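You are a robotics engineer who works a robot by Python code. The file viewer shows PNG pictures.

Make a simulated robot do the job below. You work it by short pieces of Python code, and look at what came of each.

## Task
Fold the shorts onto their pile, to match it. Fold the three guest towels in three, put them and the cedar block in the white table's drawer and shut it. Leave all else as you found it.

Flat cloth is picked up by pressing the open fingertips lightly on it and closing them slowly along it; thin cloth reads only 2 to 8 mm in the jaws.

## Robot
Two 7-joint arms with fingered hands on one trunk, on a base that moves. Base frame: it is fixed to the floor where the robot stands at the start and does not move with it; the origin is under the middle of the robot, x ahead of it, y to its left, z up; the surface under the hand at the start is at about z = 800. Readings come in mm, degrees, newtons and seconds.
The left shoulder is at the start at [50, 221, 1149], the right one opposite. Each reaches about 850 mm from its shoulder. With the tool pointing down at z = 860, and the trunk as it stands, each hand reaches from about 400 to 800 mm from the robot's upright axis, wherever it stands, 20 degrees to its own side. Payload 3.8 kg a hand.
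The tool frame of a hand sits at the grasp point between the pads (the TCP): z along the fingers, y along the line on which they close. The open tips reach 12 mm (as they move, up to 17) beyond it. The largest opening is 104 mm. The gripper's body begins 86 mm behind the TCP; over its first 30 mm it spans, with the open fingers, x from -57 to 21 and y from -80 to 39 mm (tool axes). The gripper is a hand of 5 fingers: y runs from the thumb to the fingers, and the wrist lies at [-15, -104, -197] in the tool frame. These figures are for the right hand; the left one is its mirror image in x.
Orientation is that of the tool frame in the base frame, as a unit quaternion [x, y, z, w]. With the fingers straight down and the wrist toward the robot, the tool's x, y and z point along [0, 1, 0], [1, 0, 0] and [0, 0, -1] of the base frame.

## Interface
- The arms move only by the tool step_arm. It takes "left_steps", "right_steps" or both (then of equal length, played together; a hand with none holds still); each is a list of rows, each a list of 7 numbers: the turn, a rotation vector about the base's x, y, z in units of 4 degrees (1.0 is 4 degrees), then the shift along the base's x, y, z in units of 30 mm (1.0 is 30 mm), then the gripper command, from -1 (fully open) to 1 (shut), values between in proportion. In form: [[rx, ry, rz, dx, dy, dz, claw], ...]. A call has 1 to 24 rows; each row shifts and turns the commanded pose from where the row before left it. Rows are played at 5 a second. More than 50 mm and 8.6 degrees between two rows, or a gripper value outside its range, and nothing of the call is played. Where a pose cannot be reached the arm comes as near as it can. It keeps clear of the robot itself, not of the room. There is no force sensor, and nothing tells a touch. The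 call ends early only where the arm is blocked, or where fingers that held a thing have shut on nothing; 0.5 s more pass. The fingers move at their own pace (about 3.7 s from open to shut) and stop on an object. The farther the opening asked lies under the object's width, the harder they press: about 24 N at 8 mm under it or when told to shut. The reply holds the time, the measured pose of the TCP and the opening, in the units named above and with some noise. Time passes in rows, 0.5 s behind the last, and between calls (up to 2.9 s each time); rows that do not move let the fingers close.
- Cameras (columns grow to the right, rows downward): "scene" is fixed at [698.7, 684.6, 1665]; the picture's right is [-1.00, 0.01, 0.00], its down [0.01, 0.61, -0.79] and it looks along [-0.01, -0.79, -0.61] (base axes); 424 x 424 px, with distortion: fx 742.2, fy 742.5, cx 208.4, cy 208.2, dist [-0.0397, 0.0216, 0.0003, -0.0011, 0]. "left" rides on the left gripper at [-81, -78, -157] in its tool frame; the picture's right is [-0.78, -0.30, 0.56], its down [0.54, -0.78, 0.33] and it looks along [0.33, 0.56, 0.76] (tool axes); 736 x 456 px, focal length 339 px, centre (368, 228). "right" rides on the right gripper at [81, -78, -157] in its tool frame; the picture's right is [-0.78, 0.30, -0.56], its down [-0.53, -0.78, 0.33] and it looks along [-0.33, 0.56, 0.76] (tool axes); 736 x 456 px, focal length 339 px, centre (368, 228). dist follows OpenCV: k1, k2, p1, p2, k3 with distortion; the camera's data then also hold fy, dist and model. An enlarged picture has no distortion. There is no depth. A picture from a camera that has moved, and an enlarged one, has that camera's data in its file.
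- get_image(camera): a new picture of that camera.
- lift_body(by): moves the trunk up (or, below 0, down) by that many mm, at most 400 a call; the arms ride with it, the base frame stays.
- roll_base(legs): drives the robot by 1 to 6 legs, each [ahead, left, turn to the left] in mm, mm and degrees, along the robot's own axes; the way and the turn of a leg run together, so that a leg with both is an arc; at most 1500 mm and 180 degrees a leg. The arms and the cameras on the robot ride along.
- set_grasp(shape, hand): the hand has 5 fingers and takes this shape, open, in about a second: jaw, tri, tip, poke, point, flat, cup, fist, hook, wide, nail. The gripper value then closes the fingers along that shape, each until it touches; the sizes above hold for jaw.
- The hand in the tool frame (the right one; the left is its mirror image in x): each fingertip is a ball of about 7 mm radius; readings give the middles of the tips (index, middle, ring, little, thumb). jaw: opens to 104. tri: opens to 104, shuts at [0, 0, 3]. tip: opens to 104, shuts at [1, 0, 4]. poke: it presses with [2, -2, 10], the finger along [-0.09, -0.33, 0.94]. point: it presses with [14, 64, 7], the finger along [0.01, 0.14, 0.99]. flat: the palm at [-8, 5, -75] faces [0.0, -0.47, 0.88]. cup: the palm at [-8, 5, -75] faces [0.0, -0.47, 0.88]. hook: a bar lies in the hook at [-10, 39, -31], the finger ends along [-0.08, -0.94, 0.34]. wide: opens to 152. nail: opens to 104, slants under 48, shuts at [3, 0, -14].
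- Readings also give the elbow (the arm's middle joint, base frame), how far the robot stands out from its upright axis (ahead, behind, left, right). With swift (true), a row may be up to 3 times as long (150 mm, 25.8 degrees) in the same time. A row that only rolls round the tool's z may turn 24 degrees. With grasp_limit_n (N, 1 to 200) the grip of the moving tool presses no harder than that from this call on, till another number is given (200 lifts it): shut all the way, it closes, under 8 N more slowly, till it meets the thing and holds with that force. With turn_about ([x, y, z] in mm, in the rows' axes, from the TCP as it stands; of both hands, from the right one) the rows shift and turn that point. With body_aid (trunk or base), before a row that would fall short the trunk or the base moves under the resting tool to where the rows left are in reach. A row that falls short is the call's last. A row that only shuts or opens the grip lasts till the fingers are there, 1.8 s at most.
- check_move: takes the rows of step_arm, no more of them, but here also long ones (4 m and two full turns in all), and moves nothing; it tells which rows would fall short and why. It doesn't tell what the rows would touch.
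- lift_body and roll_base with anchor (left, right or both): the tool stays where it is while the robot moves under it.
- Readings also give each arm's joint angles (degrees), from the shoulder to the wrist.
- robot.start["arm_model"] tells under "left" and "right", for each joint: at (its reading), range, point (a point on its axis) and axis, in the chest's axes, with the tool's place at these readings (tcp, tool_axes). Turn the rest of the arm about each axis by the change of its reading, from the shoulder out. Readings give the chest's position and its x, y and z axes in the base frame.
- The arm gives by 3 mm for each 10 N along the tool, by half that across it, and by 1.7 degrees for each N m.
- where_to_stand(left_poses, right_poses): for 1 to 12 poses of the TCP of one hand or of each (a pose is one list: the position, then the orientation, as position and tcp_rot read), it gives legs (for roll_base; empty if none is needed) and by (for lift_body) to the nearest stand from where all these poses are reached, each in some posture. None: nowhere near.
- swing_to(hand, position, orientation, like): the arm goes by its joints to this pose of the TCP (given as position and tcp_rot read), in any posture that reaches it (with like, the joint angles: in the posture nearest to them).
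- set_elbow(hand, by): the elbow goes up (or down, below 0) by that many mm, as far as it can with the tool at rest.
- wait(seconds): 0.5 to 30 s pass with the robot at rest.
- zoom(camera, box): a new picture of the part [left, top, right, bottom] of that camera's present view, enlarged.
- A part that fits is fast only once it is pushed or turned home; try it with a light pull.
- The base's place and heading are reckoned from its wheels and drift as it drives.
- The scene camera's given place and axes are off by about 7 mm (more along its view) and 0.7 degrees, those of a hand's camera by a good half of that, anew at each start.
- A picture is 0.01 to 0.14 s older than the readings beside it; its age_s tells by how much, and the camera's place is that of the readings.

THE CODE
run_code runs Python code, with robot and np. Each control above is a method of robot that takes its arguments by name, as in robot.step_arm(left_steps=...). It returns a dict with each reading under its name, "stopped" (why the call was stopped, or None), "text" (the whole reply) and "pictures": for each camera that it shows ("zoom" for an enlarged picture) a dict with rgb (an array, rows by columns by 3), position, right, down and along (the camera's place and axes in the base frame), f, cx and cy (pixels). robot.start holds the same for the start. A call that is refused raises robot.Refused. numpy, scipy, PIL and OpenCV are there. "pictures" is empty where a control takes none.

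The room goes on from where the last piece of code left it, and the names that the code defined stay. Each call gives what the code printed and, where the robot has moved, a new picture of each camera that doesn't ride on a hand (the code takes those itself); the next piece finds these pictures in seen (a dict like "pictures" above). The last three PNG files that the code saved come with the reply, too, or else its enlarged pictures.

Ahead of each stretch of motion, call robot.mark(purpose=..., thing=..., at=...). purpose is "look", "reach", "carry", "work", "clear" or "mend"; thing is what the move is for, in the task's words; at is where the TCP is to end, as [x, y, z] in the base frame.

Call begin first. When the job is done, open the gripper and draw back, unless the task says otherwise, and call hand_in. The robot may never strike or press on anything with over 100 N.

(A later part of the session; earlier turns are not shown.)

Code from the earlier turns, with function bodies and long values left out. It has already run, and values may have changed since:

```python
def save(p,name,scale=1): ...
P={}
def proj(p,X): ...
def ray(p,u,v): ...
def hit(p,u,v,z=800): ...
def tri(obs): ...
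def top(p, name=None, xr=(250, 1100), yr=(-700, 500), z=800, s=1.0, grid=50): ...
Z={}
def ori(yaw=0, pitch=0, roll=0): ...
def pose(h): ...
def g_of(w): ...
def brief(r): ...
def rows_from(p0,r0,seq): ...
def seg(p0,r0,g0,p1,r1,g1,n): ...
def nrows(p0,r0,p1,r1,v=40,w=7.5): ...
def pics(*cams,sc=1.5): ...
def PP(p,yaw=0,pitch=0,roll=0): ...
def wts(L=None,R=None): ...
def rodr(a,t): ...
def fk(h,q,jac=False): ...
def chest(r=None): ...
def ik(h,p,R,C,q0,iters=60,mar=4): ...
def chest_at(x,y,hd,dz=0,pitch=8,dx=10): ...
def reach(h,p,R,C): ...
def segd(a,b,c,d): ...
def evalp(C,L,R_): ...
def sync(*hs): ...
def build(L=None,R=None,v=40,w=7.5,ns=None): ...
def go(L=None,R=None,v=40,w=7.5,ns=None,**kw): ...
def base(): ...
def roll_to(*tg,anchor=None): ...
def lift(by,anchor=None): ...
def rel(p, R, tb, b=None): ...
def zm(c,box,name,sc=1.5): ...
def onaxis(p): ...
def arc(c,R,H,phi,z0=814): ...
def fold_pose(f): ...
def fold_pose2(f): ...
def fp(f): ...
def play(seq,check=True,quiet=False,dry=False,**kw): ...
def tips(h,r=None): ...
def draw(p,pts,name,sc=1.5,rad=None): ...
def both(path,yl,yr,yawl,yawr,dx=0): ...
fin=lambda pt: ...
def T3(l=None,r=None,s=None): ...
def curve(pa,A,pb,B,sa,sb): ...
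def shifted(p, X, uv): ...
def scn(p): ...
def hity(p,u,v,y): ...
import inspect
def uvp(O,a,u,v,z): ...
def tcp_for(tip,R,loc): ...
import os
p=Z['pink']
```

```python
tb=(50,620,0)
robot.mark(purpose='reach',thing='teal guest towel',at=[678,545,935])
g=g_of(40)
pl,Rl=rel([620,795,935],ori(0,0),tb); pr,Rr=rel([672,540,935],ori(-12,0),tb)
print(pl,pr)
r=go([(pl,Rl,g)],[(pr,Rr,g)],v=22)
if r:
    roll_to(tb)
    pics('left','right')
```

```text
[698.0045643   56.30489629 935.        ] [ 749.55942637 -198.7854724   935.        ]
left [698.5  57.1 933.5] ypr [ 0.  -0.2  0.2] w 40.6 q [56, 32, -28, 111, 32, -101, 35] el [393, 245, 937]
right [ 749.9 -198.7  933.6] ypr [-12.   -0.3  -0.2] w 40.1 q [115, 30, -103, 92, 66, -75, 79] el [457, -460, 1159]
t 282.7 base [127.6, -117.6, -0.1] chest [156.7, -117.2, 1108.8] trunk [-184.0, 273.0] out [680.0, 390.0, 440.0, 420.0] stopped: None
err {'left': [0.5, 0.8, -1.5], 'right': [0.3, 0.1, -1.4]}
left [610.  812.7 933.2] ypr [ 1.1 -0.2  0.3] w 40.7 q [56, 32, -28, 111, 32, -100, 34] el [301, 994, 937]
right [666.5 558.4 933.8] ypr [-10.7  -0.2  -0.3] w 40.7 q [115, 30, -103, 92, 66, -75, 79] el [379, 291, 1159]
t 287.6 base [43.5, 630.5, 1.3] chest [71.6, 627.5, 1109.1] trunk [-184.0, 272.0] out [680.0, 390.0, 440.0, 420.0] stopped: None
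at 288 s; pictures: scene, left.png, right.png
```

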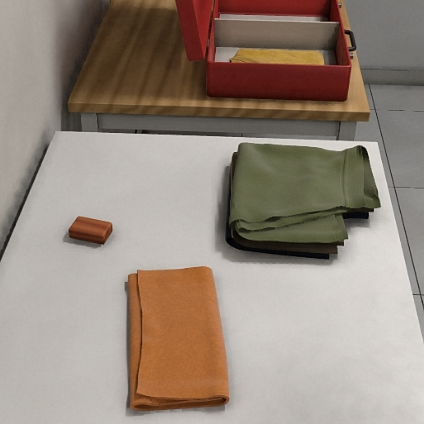

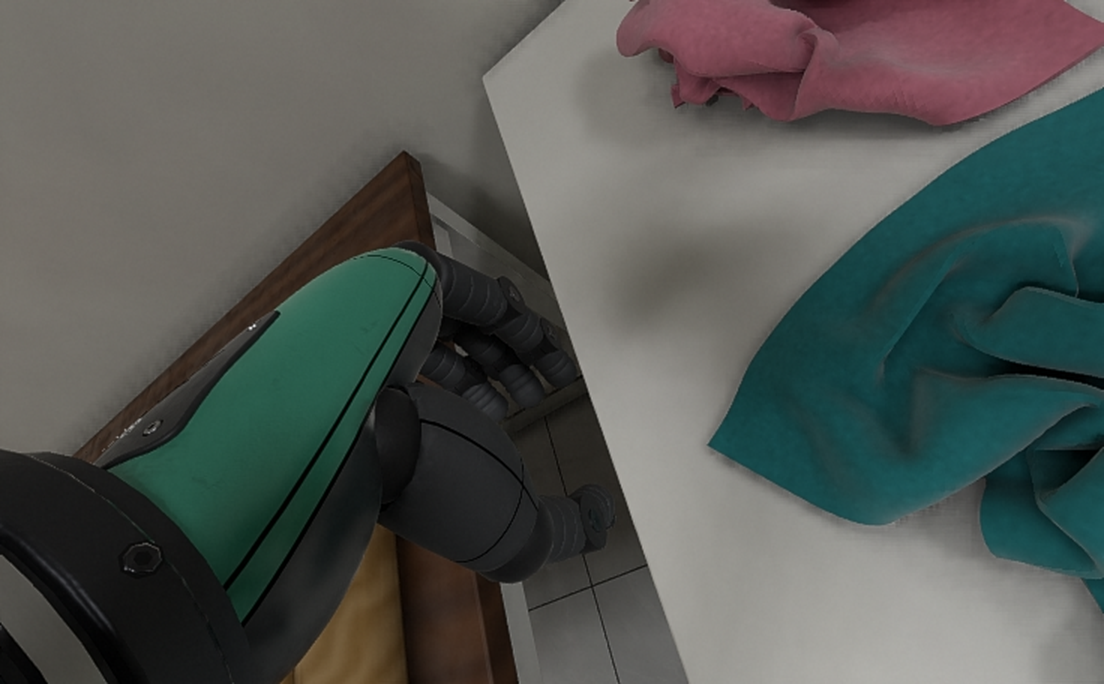

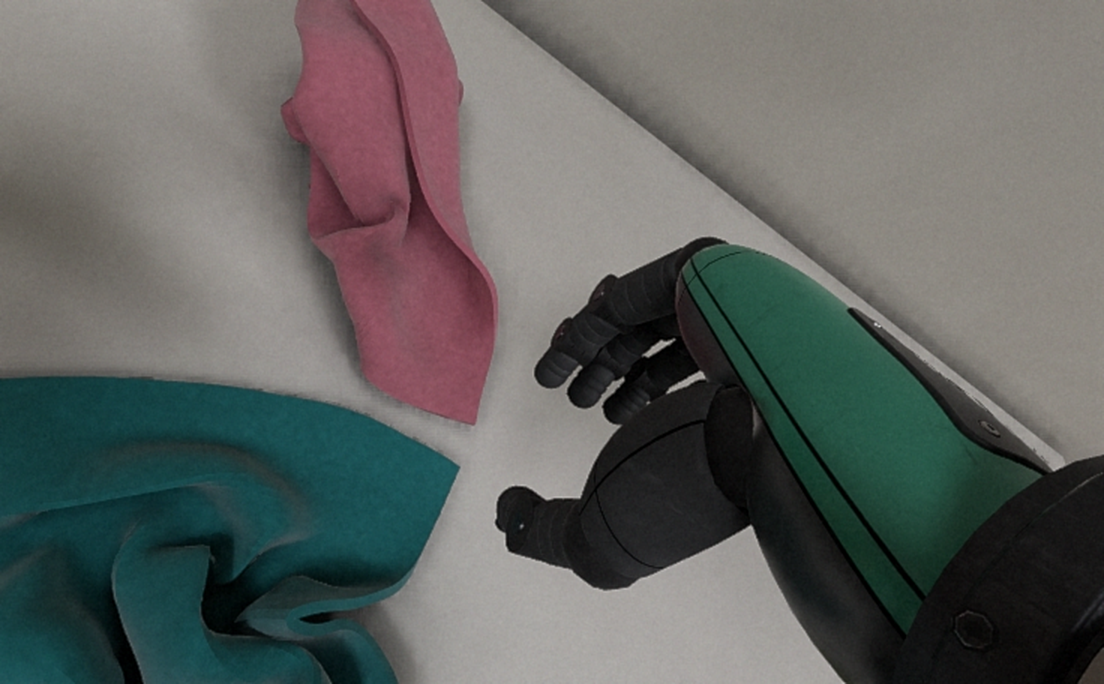

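```python
zm('left',[150,300,420,456],'z1')
top(P['left'],'t1.png',xr=(500,800),yr=(560,900),z=806,s=2.5,grid=25)
top(P['right'],'t2.png',xr=(550,850),yr=(450,790),z=806,s=2.5,grid=25)
for k,(u,v) in {'dark far corner':(405,152),'dark edge':(517,683),'yel':(400,560),'yel2':(405,680),'white corner':(483,76),'white edge':(688,683)}.items(): print(k,hit(P['left'],u/1.5,v/1.5,803).round(0))
```

```text
dark far corner [1088.  956.  803.]
dark edge [546. 957. 803.]
yel [ 649. 1043.  803.]
yel2 [ 572. 1051.  803.]
white corner [1089.  830.  803.]
white edge [520. 853. 803.]
at 288 s; pictures: z1.png, t1.png, t2.png
```

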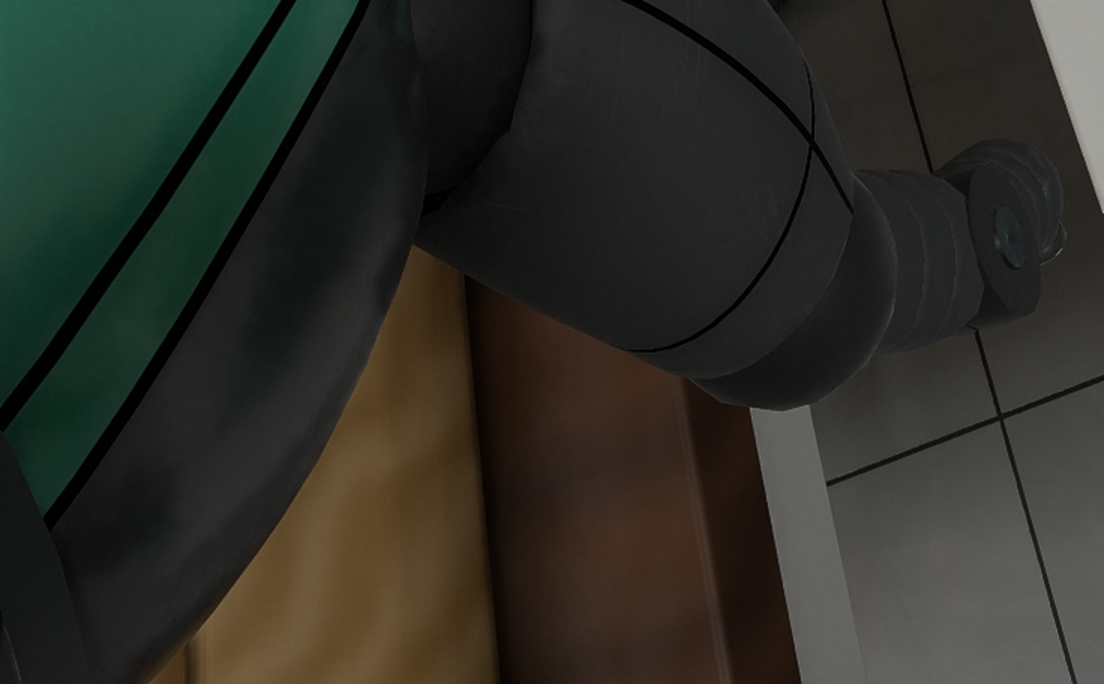

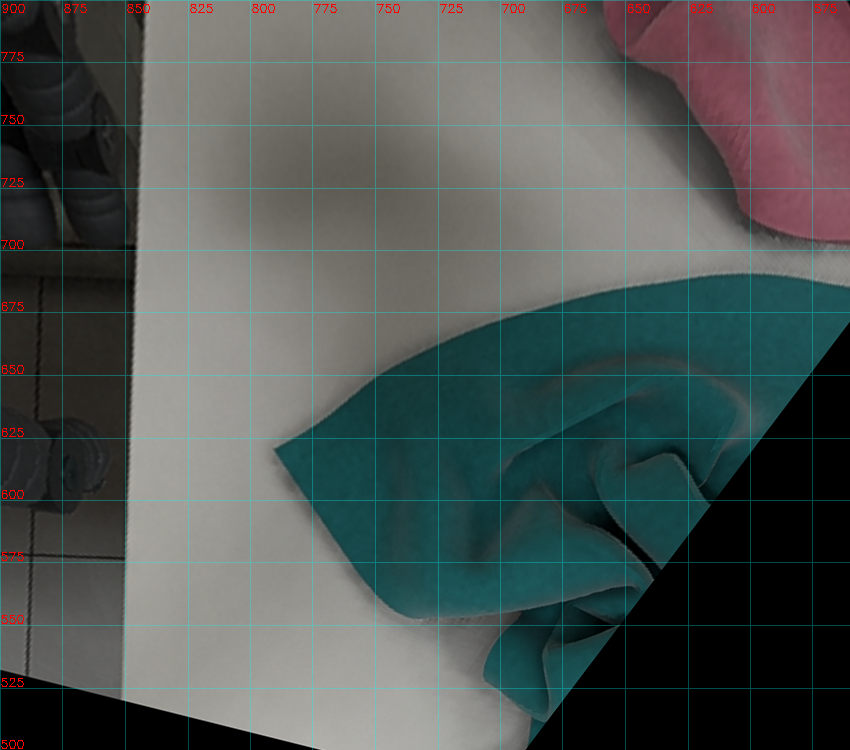

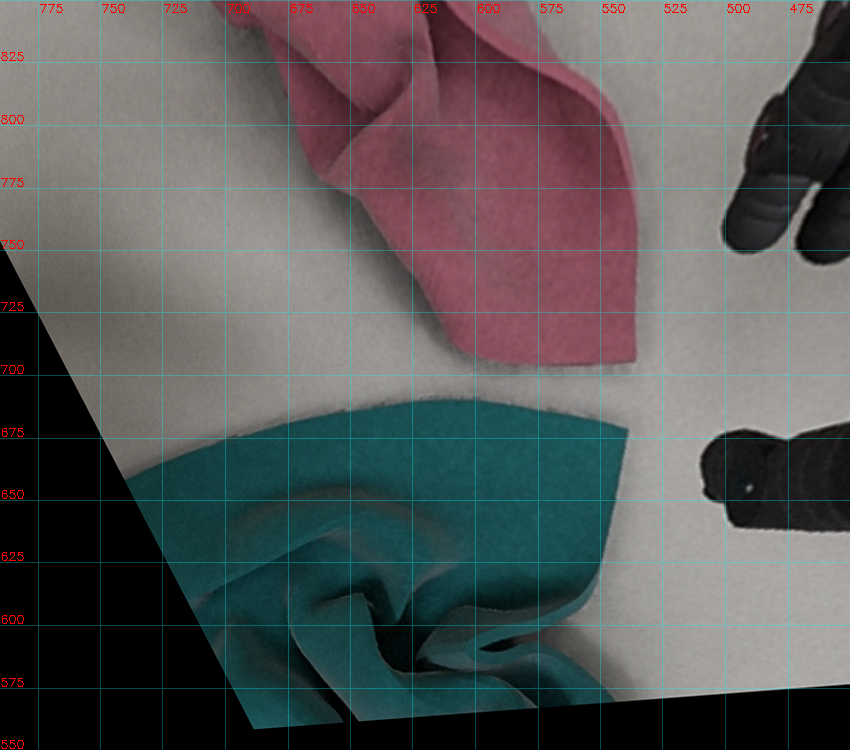

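```python
robot.mark(purpose='reach',thing='teal guest towel',at=[652,568,814])
r=go([([604,790,900],ori(5,0),g)],[([652,568,845],ori(-10,0),g)],v=20)
def showtips(h,z=806):
    T=tips(h); T[:,2]=z; draw(P[h],T[[0,1,2,4]],h+'.png',1.5,rad=7)
if r:
    pics('left','right'); showtips('right')
```

```text
left [602.9 790.  900.2] ypr [ 4.8 -0.2  0.2] w 40.7 q [52, 30, -32, 112, 26, -100, 41] el [295, 984, 921]
right [651.1 567.7 845.5] ypr [-10.1   0.1  -0.2] w 40.7 q [108, 29, -108, 95, 56, -70, 88] el [386, 295, 1124]
t 289.7 base [43.6, 630.5, 1.3] chest [72.0, 627.2, 1108.0] trunk [-184.0, 272.0] out [670.0, 390.0, 430.0, 410.0] stopped: None
err {'left': [-1.1, 0.0, 0.2], 'right': [-0.9, -0.3, 0.5]}
at 290 s; pictures: scene, left.png, right.png
```

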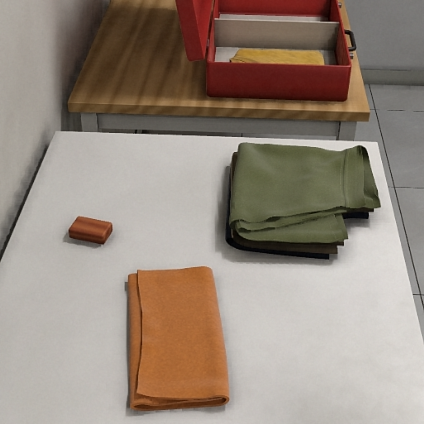

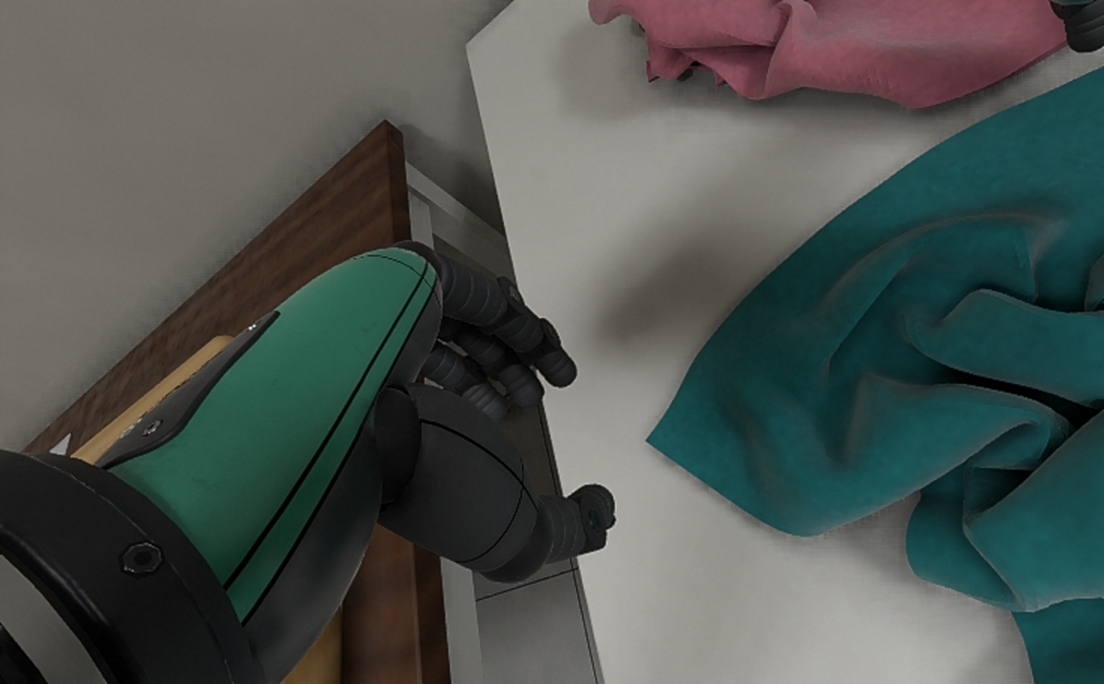

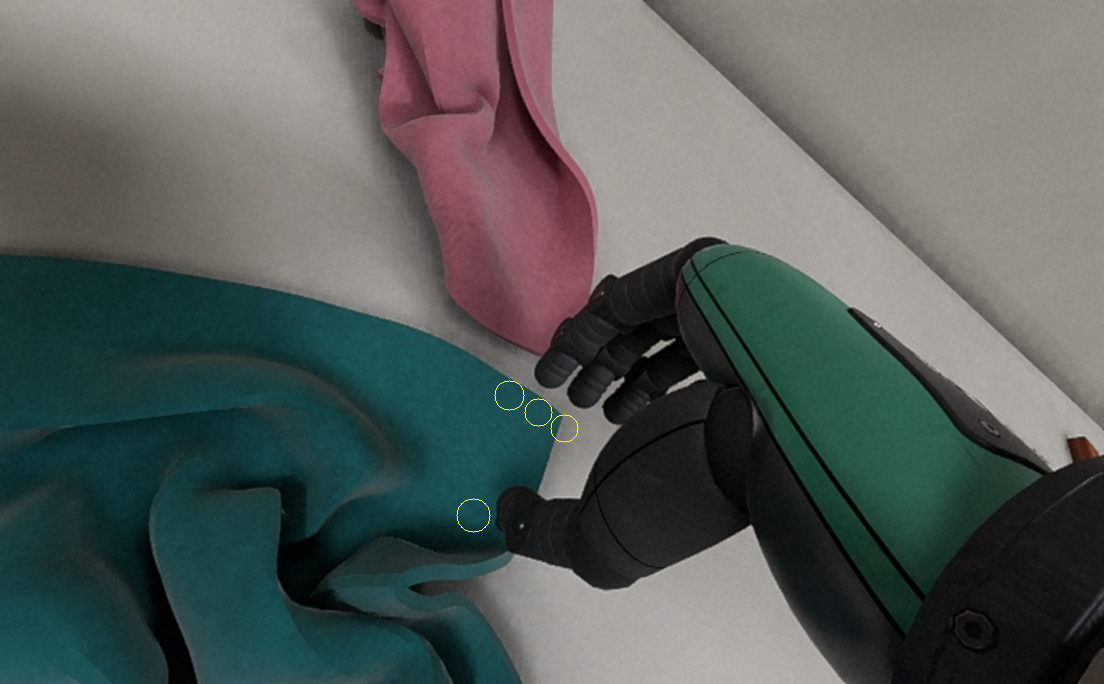

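```python
r=go(None,[([652,568,822],None),([652,568,811.5],None)],v=[12,5])
r=go(None,[(None,None,1.0),(None,None,1.0)],ns=[9,2])
pics('left','right')
```

```text
left [602.4 789.9 900.3] ypr [ 4.8 -0.2  0.2] w 40.7 q [52, 30, -32, 112, 26, -100, 41] el [294, 984, 921]
right [651.3 567.9 815.4] ypr [-10.1   0.3   0. ] w 41.1 q [105, 29, -108, 94, 53, -68, 89] el [388, 298, 1107]
t 291.2 base [43.6, 630.5, 1.3] chest [71.4, 627.4, 1108.5] trunk [-184.0, 272.0] out [670.0, 390.0, 430.0, 410.0] stopped: None
err {'right': [-0.7, -0.1, 3.9]}
left [602.5 790.2 900.4] ypr [ 4.8 -0.2  0.2] w 40.7 q [52, 30, -32, 112, 26, -100, 41] el [295, 984, 921]
right [651.3 568.4 814.9] ypr [-10.1   0.4  -0. ] w 8.9 q [105, 29, -109, 94, 52, -68, 90] el [389, 298, 1107]
t 294.2 base [43.6, 630.5, 1.3] chest [71.6, 627.6, 1108.4] trunk [-184.0, 272.0] out [660.0, 390.0, 430.0, 410.0] stopped: None
err {'right': [-0.7, 0.4, 3.4]}
at 294 s; pictures: scene, left.png, right.png
```

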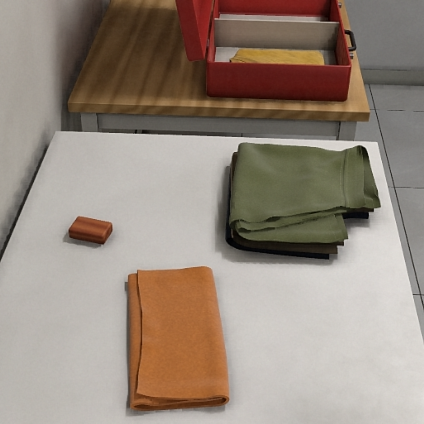

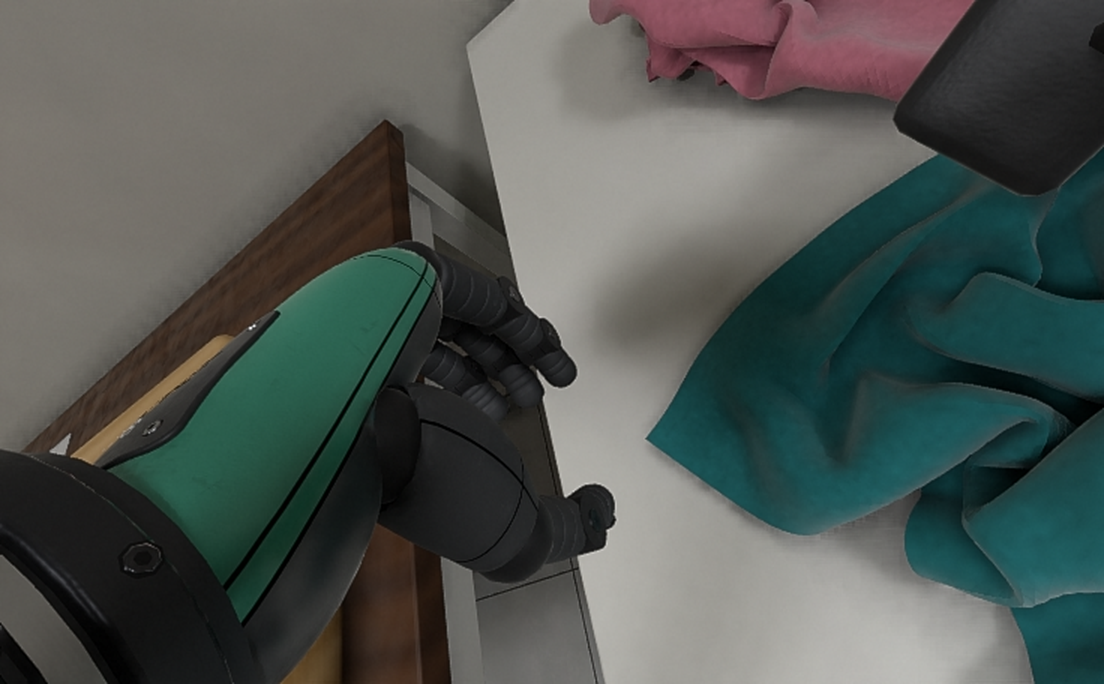

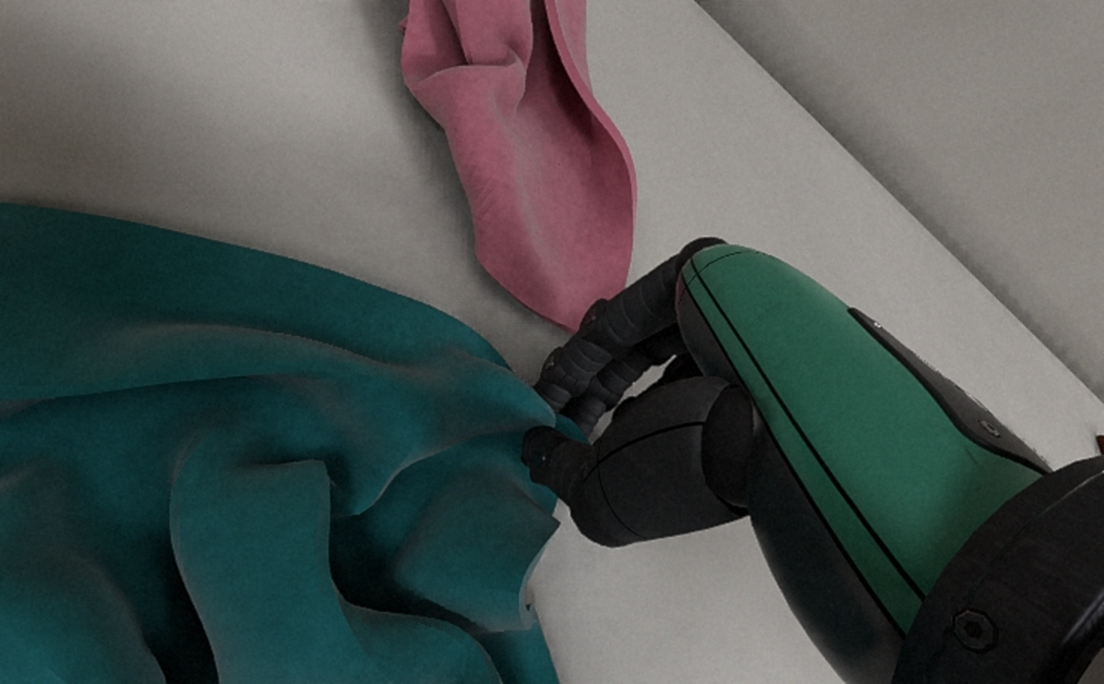

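```python
robot.mark(purpose='reach',thing='teal guest towel',at=[607,754,814])
r=go([([605,780,880],ori(8,0)),([608,754,845],ori(30,0))],[([650,566,835],ori(10,8)),([646,562,845],ori(24,15))],v=12,w=5)
if r:
    pics('left','right'); showtips('left')
```

```text
left [606.7 752.9 845.5] ypr [29.7 -0.2 -0.1] w 40.7 q [51, 18, -41, 104, 6, -108, 64] el [304, 928, 899]
right [644.2 560.9 845.6] ypr [23.9 14.9 -0. ] w 3.9 q [108, 46, -113, 108, 37, -39, 72] el [344, 223, 1115]
t 296.6 base [43.6, 630.5, 1.3] chest [72.1, 626.6, 1108.2] trunk [-184.0, 272.0] out [640.0, 390.0, 370.0, 490.0] stopped: None
err {'left': [-1.3, -1.1, 0.5], 'right': [-1.8, -1.1, 0.6]}
at 297 s; pictures: scene, right.png, left.png
```

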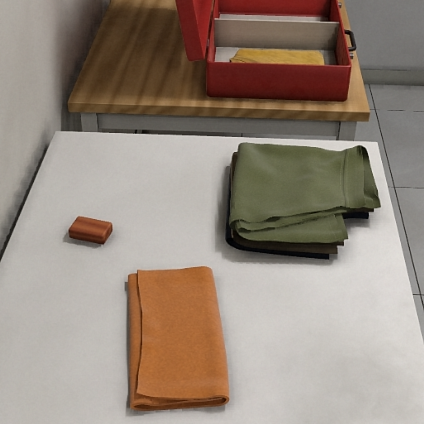

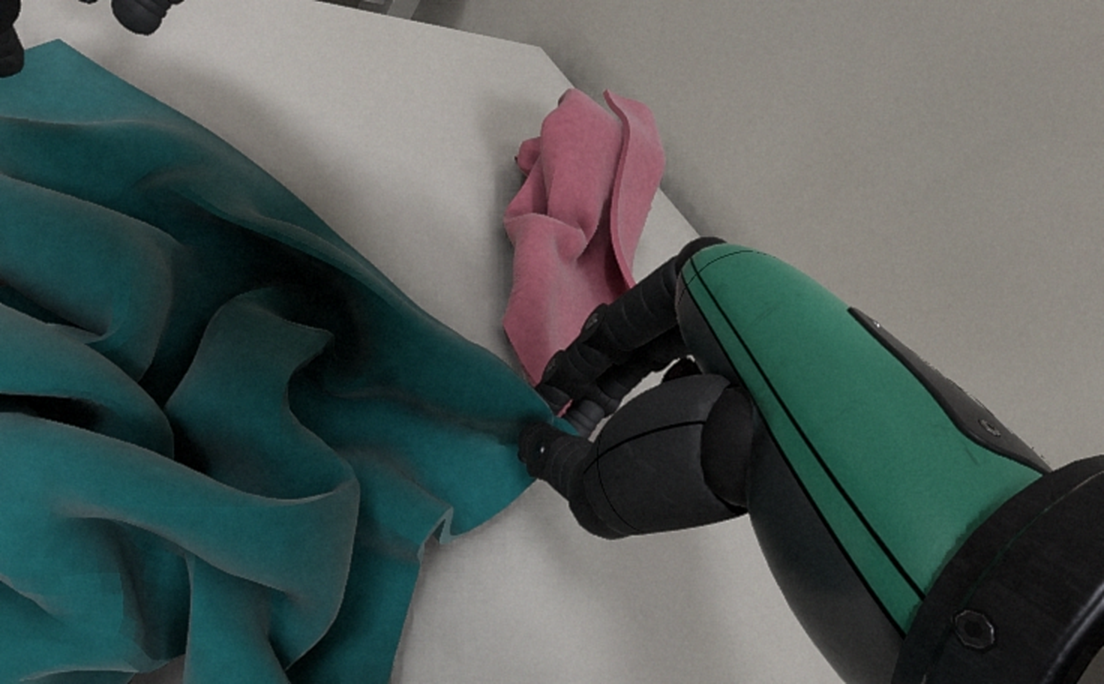

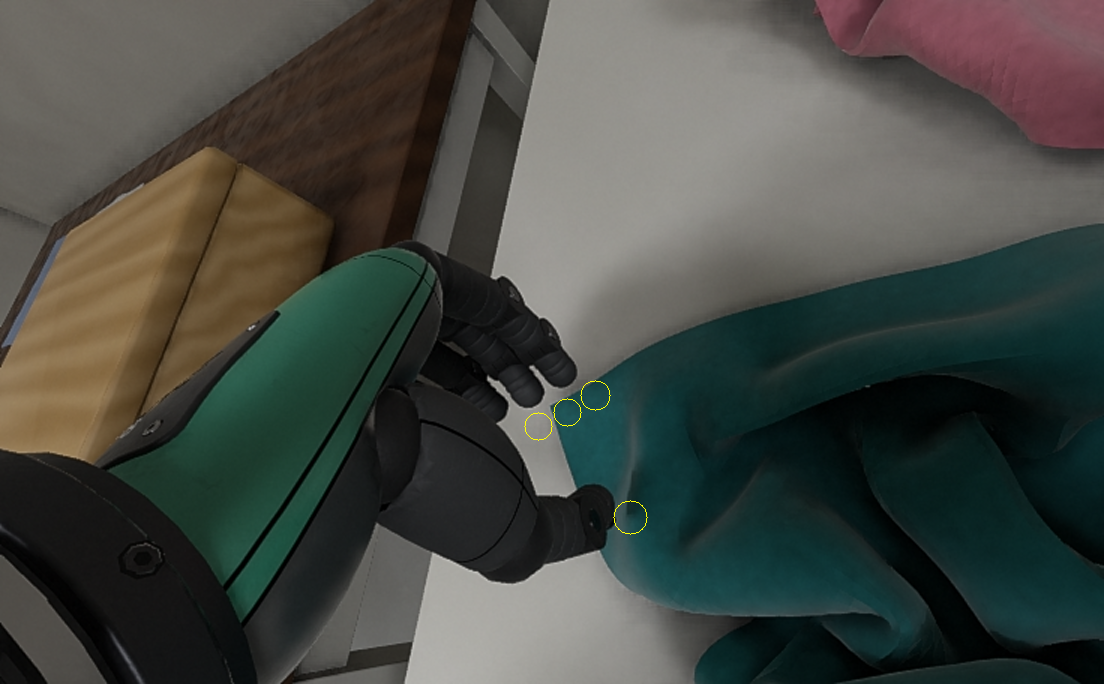

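```python
r=go([([607.5,752,822],None),([607.5,752,811.5],None)],None,v=[12,5],quiet=True)
r=go([(None,None,1.0),(None,None,1.0)],None,ns=[9,2])
pics('left','right')
```

```text
left [607.2 751.3 814.3] ypr [29.7  0.1 -0.2] w 10.6 q [48, 19, -42, 103, 4, -104, 65] el [292, 929, 888]
right [644.1 561.1 845.8] ypr [23.7 15.   0. ] w 3.9 q [108, 45, -113, 108, 37, -39, 72] el [344, 223, 1115]
t 300.4 base [43.6, 630.5, 1.3] chest [71.6, 627.0, 1108.2] trunk [-184.0, 272.0] out [640.0, 390.0, 370.0, 490.0] stopped: None
err {'left': [-0.3, -0.7, 2.8]}
at 300 s; pictures: scene, left.png, right.png
```

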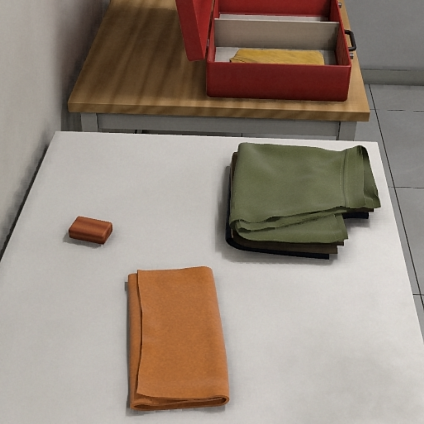

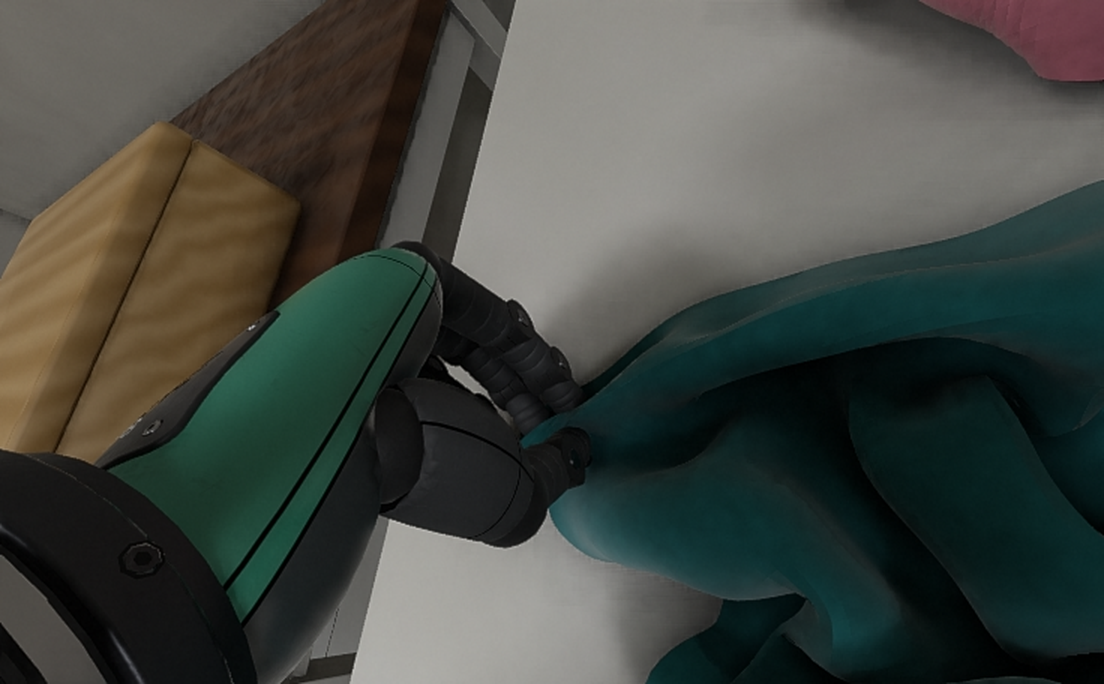

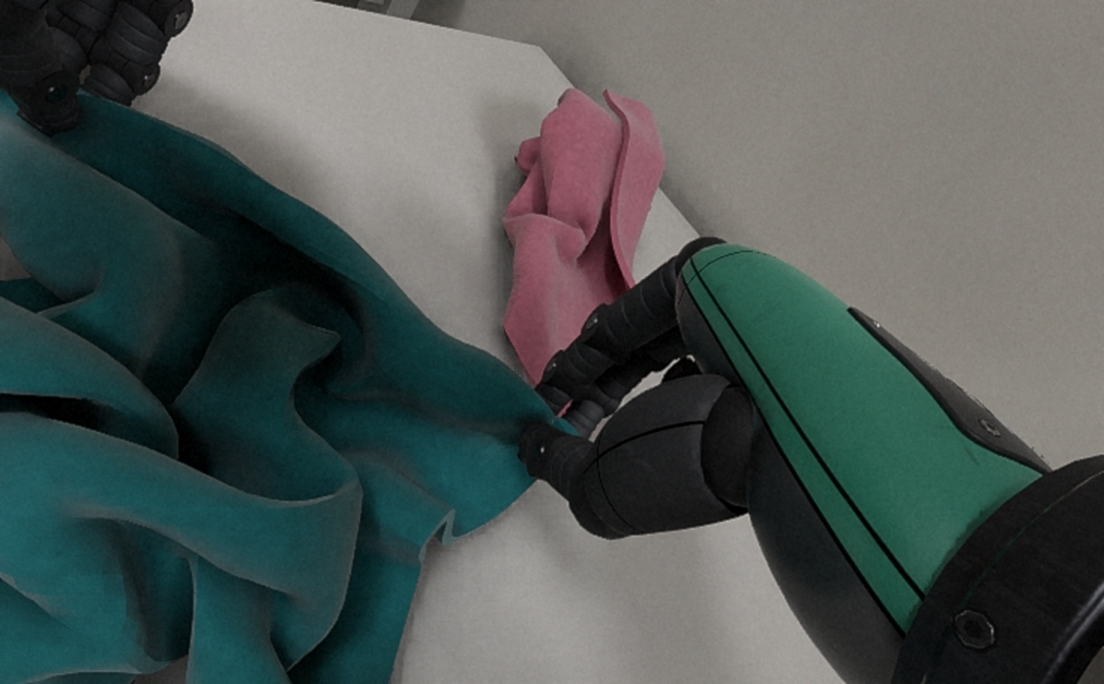

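```python
robot.mark(purpose='work',thing='teal guest towel',at=[660,755,1195])
L=[([610,752,850],ori(15,3)),([620,755,930],ori(-6,10)),([635,755,1060],ori(-10,20)),([660,755,1195],ori(-10,30))]
R=[([643,556,865],ori(22,13)),([635,541,935],ori(14,12)),([640,538,1060],ori(12,20)),([662,537,1195],ori(12,30))]
print(go(L,R,v=[10,20,28,28],dry=True))
```

```text
CHECK n=19 ['every row is in reach']
True
at 300 s; pictures: scene
```

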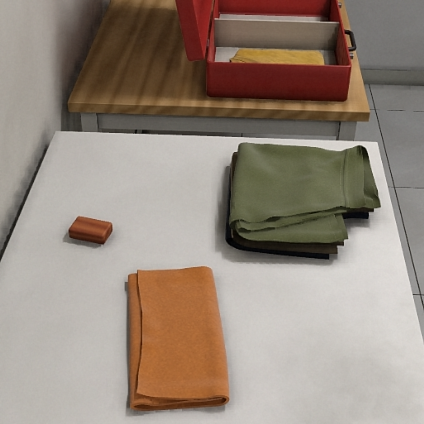

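```python
r=go(L,R,v=[10,20,28,28])
pics('left','right')
```

```text
left [ 658.9  754.3 1195.6] ypr [-10.1  29.9  -0.2] w 4.6 q [83, 23, -27, 104, 32, -92, 27] el [372, 955, 1042]
right [ 660.8  537.2 1196.2] ypr [12.1 30.   0.1] w 3.5 q [137, 47, -97, 104, 66, -59, 58] el [301, 219, 1230]
t 304.7 base [43.5, 630.5, 1.3] chest [71.8, 627.2, 1109.3] trunk [-184.0, 272.0] out [650.0, 390.0, 400.0, 480.0] stopped: None
err {'left': [-1.1, -0.7, 0.6], 'right': [-1.2, 0.2, 1.2]}
at 306 s; pictures: scene, left.png, right.png
```

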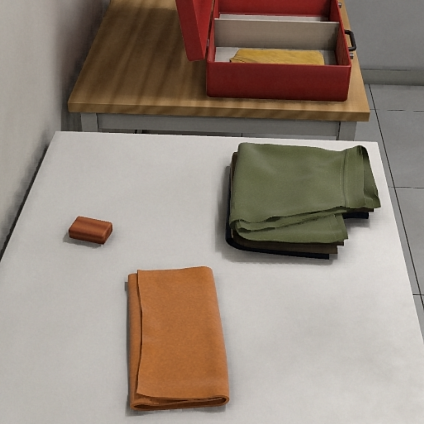

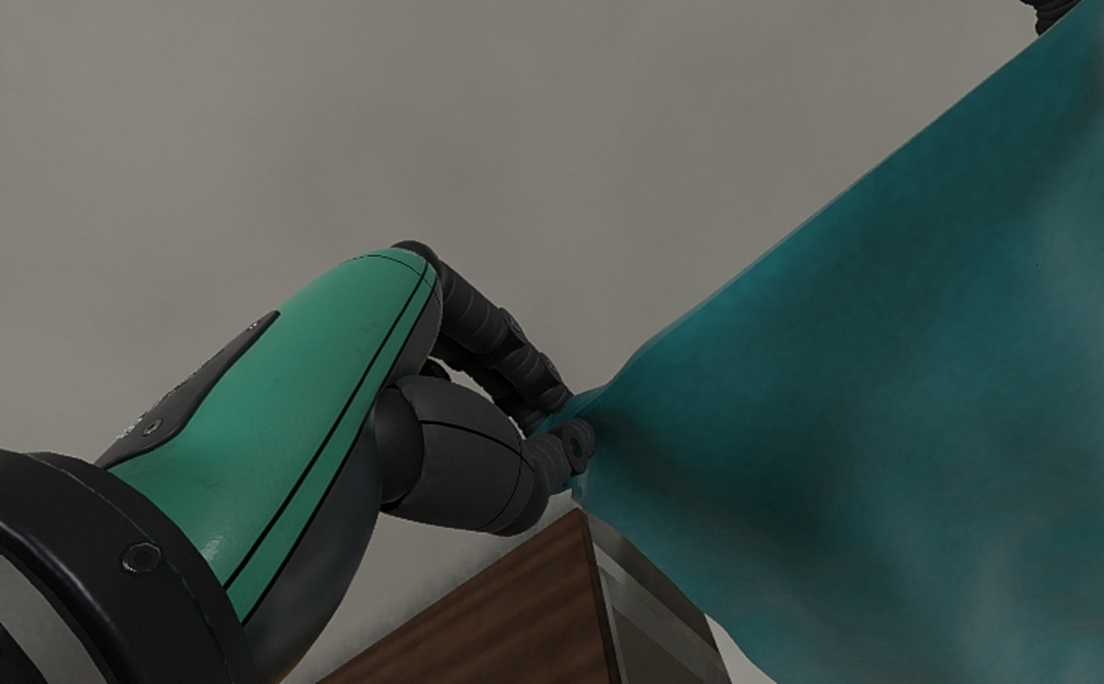

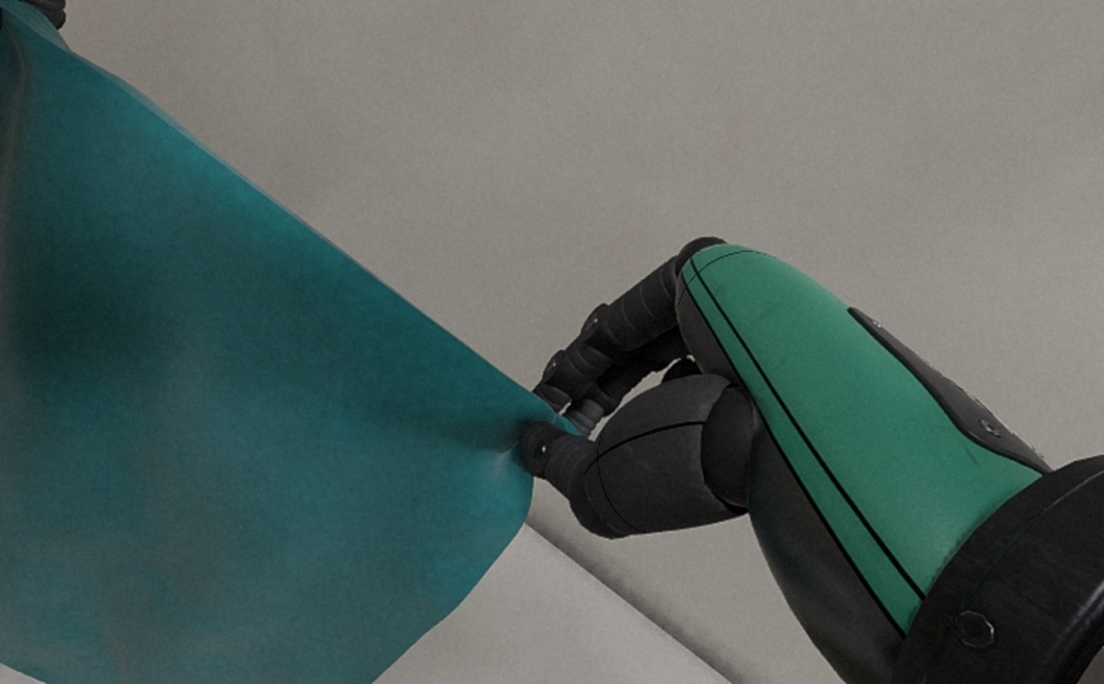

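```python
path=[(705,1182,30),(670,1150,30),(620,1118,28),(560,1075,24),(490,1015,15),(430,960,5),(395,925,-5),(400,897,-8),(430,872,-10),(460,848,-10),(483,828,-8)]
L,R=both(path,755,537,-10,12)
print(go(L,R,v=22,dry=True))
```

```text
CHECK n=33 ['left hand would fall short: row 14, 15, 16, 18 (row 14: joint 4 at its end (1 is at the shoulder); short by 11.0 mm and 1.0 degrees; another posture of the arm reaches the last pose; with body_aid the robot looks for a place from which the rows are in reach)', 'right hand would fall short: row 14, 15, 16, 18 (row 14: joint 4 at its end (1 is at the shoulder); short by 10.0 mm and 1.0 degrees; another posture of the arm reaches the last pose; with body_aid the robot looks for a place from which the rows are in reach)']
False
at 310 s; pictures: scene
```

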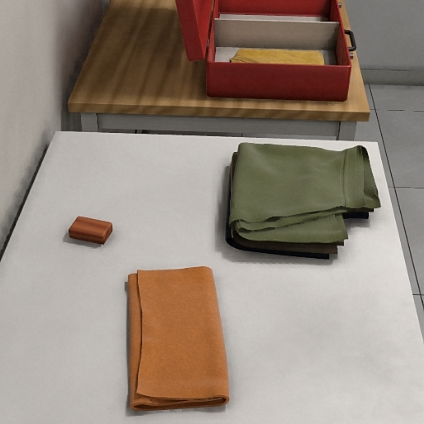

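```python
path=[(705,1182,30),(670,1150,28),(620,1118,22),(560,1075,14),(490,1015,2),(430,960,-10),(395,925,-17),(400,897,-17),(430,872,-14),(460,848,-10),(483,828,-8)]
L,R=both(path,755,537,-10,12)
print(go(L,R,v=22,dry=True))
```

```text
CHECK n=33 ['every row is in reach']
True
at 312 s; pictures: scene
```

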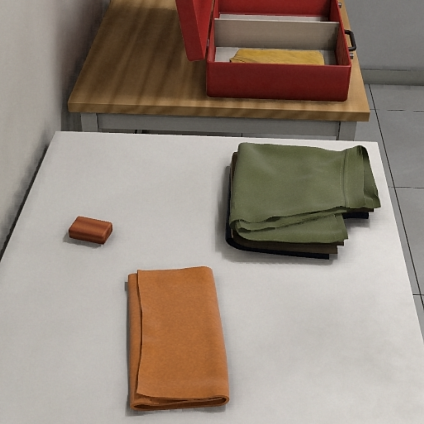

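```python
robot.mark(purpose='work',thing='teal guest towel',at=[430,755,960])
r=go(L[:6],R[:6],v=[16,16,20,22,22,20])
pics('left','right')
```

```text
left [428.5 754.9 960.1] ypr [-10.   -9.9  -0.1] w 4.1 q [76, 52, -50, 139, 69, -103, 62] el [286, 1071, 1036]
right [427.8 537.  960.3] ypr [ 11.8 -10.1   0.1] w 2.8 q [132, 55, -105, 138, 84, -76, 74] el [288, 188, 1194]
t 316.8 base [43.6, 630.5, 1.3] chest [71.6, 627.2, 1109.3] trunk [-184.0, 272.0] out [450.0, 390.0, 510.0, 500.0] stopped: None
err {'left': [-1.5, -0.1, 0.1], 'right': [-2.2, 0.0, 0.3]}
at 317 s; pictures: scene, left.png, right.png
```

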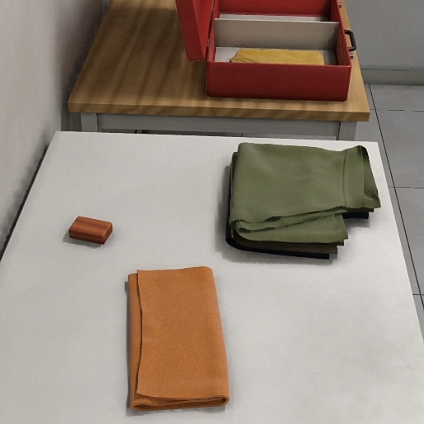

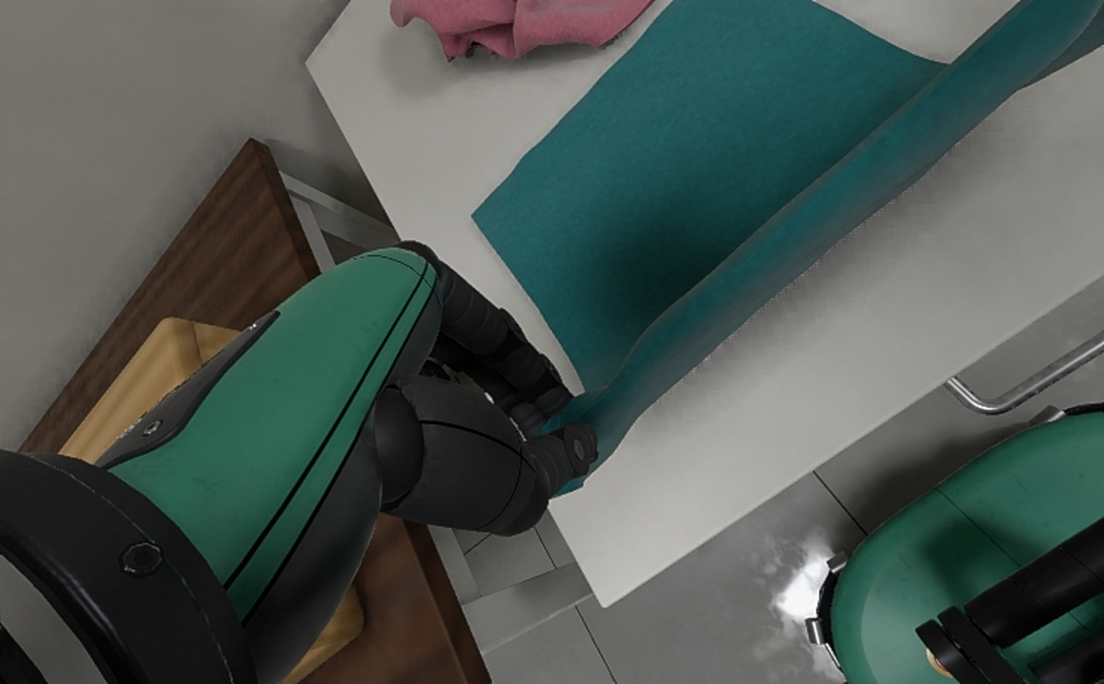

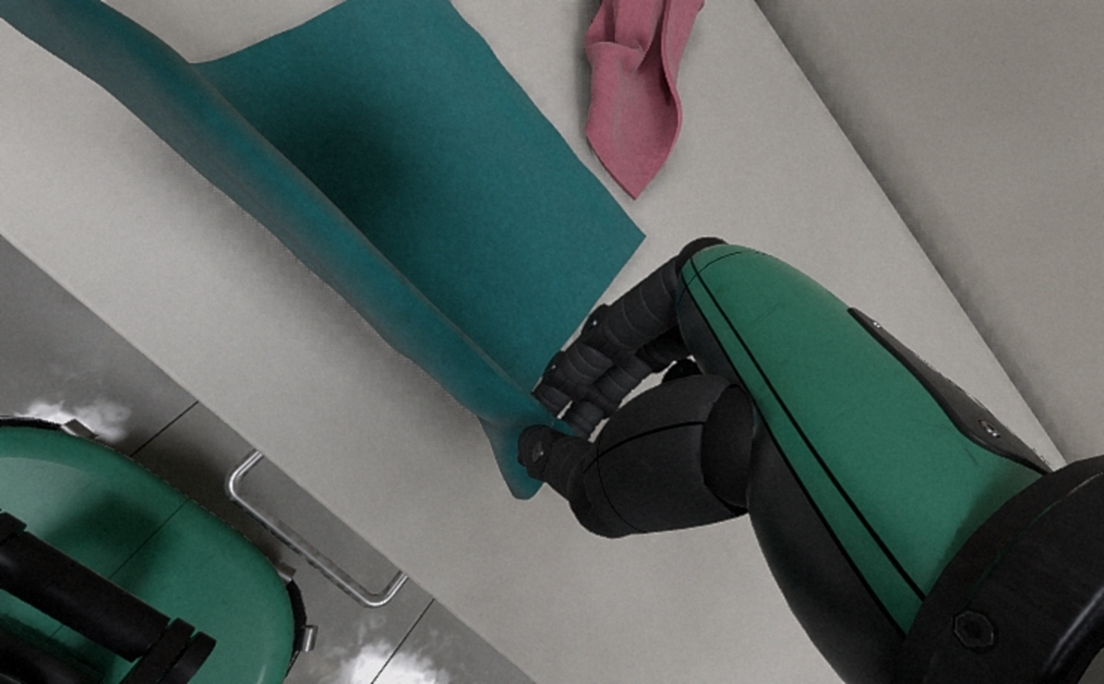

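```python
pl,pr=P['left'],P['right']; KEEP={'l_teal':pl,'r_teal':pr}
for k,(u,v) in {'tailL':(472,216),'sideL':(560,340),'tailmid':(660,10),'sideR':(815,2),'sideR2':(900,48)}.items(): print('L',k,hit(pl,u/1.5,v/1.5,806).round(1))
for k,(u,v) in {'tailR':(646,236),'sideR':(560,352),'tailmid':(455,2),'sideL':(345,2),'sideL2':(250,46),'P1':(635,198)}.items(): print('R',k,hit(pr,u/1.5,v/1.5,806).round(1))
for k,(u,v) in {'corner':(604,607),'edge':(1103,275)}.items(): print('L table',k,hit(pl,u/1.5,v/1.5,803).round(1))
for k,(u,v) in {'e1':(0,236),'e2':(536,683)}.items(): print('R table',k,hit(pr,u/1.5,v/1.5,803).round(1))
print('handle L end',tri([(pl,987/1.5,410/1.5),(pr,232/1.5,490/1.5)]))
for z in (690,700): print(z,hit(pr,232/1.5,490/1.5,z).round(0),hit(pr,374/1.5,602/1.5,z).round(0),hit(pl,987/1.5,410/1.5,z).round(0))
top(pl,'t1.png',xr=(300,760),yr=(450,900),z=806,s=1.8)
top(pr,'t2.png',xr=(300,760),yr=(420,870),z=806,s=1.8)
```

```text
L tailL [690.3 772.5 806. ]
L sideL [540.2 774.8 806. ]
L tailmid [687.1 555.4 806. ]
L sideR [589.8 501.4 806. ]
L sideR2 [523.7 501.8 806. ]
R tailR [687.1 505.4 806. ]
R sideR [542.4 504.3 806. ]
R tailmid [694.6 745.2 806. ]
R sideL [615.1 780.5 806. ]
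R sideL2 [537.9 783.1 806. ]
R P1 [707.1 535.  806. ]
L table corner [379.5 857.3 803. ]
L table edge [366.3 543.5 803. ]
R table e1 [371.  761.4 803. ]
R table e2 [359.6 381.2 803. ]
handle L end (array([340.5930928 , 600.85308443, 698.04973785]), [np.float64(1.916444583977234), np.float64(1.9164445839771633)])
690 [338. 601. 690.] [335. 466. 690.] [342. 599. 690.]
700 [339. 601. 700.] [336. 469. 700.] [343. 601. 700.]
at 317 s; pictures: t1.png, t2.png
```

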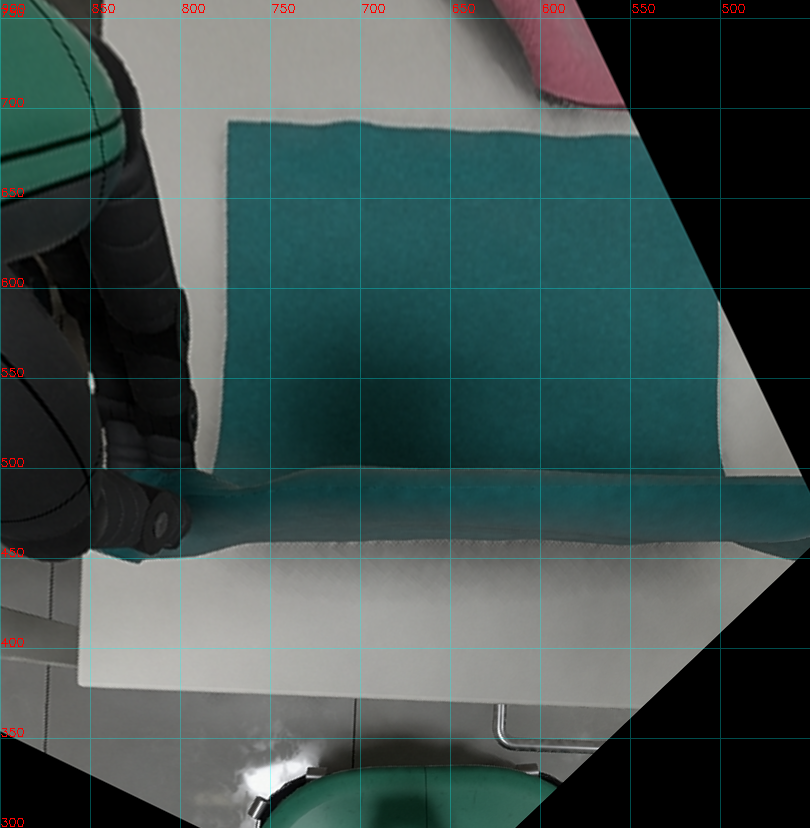

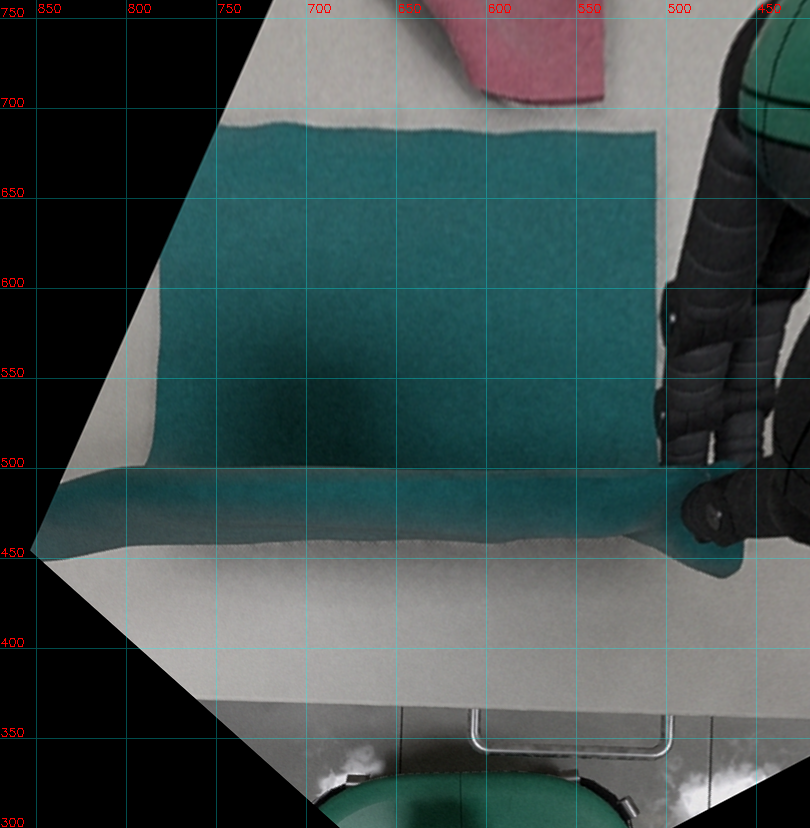

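```python
robot.mark(purpose='work',thing='teal guest towel',at=[508,751,829])
path=[(403,930,-16),(406,904,-16),(440,881,-12),(476,853,-9),(508,829,-8)]
L,R=both(path,752,533,-9,11,dx=-2)
r=go(L,R,v=[16,14,16,16,12])
if r: pics('left','right')
```

```text
left [506.6 751.9 828.4] ypr [-9.3 -8.  -0.1] w 4.0 q [65, 51, -63, 124, 46, -83, 55] el [273, 1063, 992]
right [504.3 533.2 829.4] ypr [11.  -8.3 -0.3] w 2.8 q [116, 48, -117, 125, 59, -62, 77] el [329, 210, 1145]
t 320.4 base [43.6, 630.5, 1.3] chest [71.3, 627.1, 1110.5] trunk [-184.0, 272.0] out [520.0, 390.0, 500.0, 490.0] stopped: None
err {'left': [-1.4, -0.1, -0.6], 'right': [-1.7, 0.2, 0.4]}
at 320 s; pictures: scene, left.png, right.png
```

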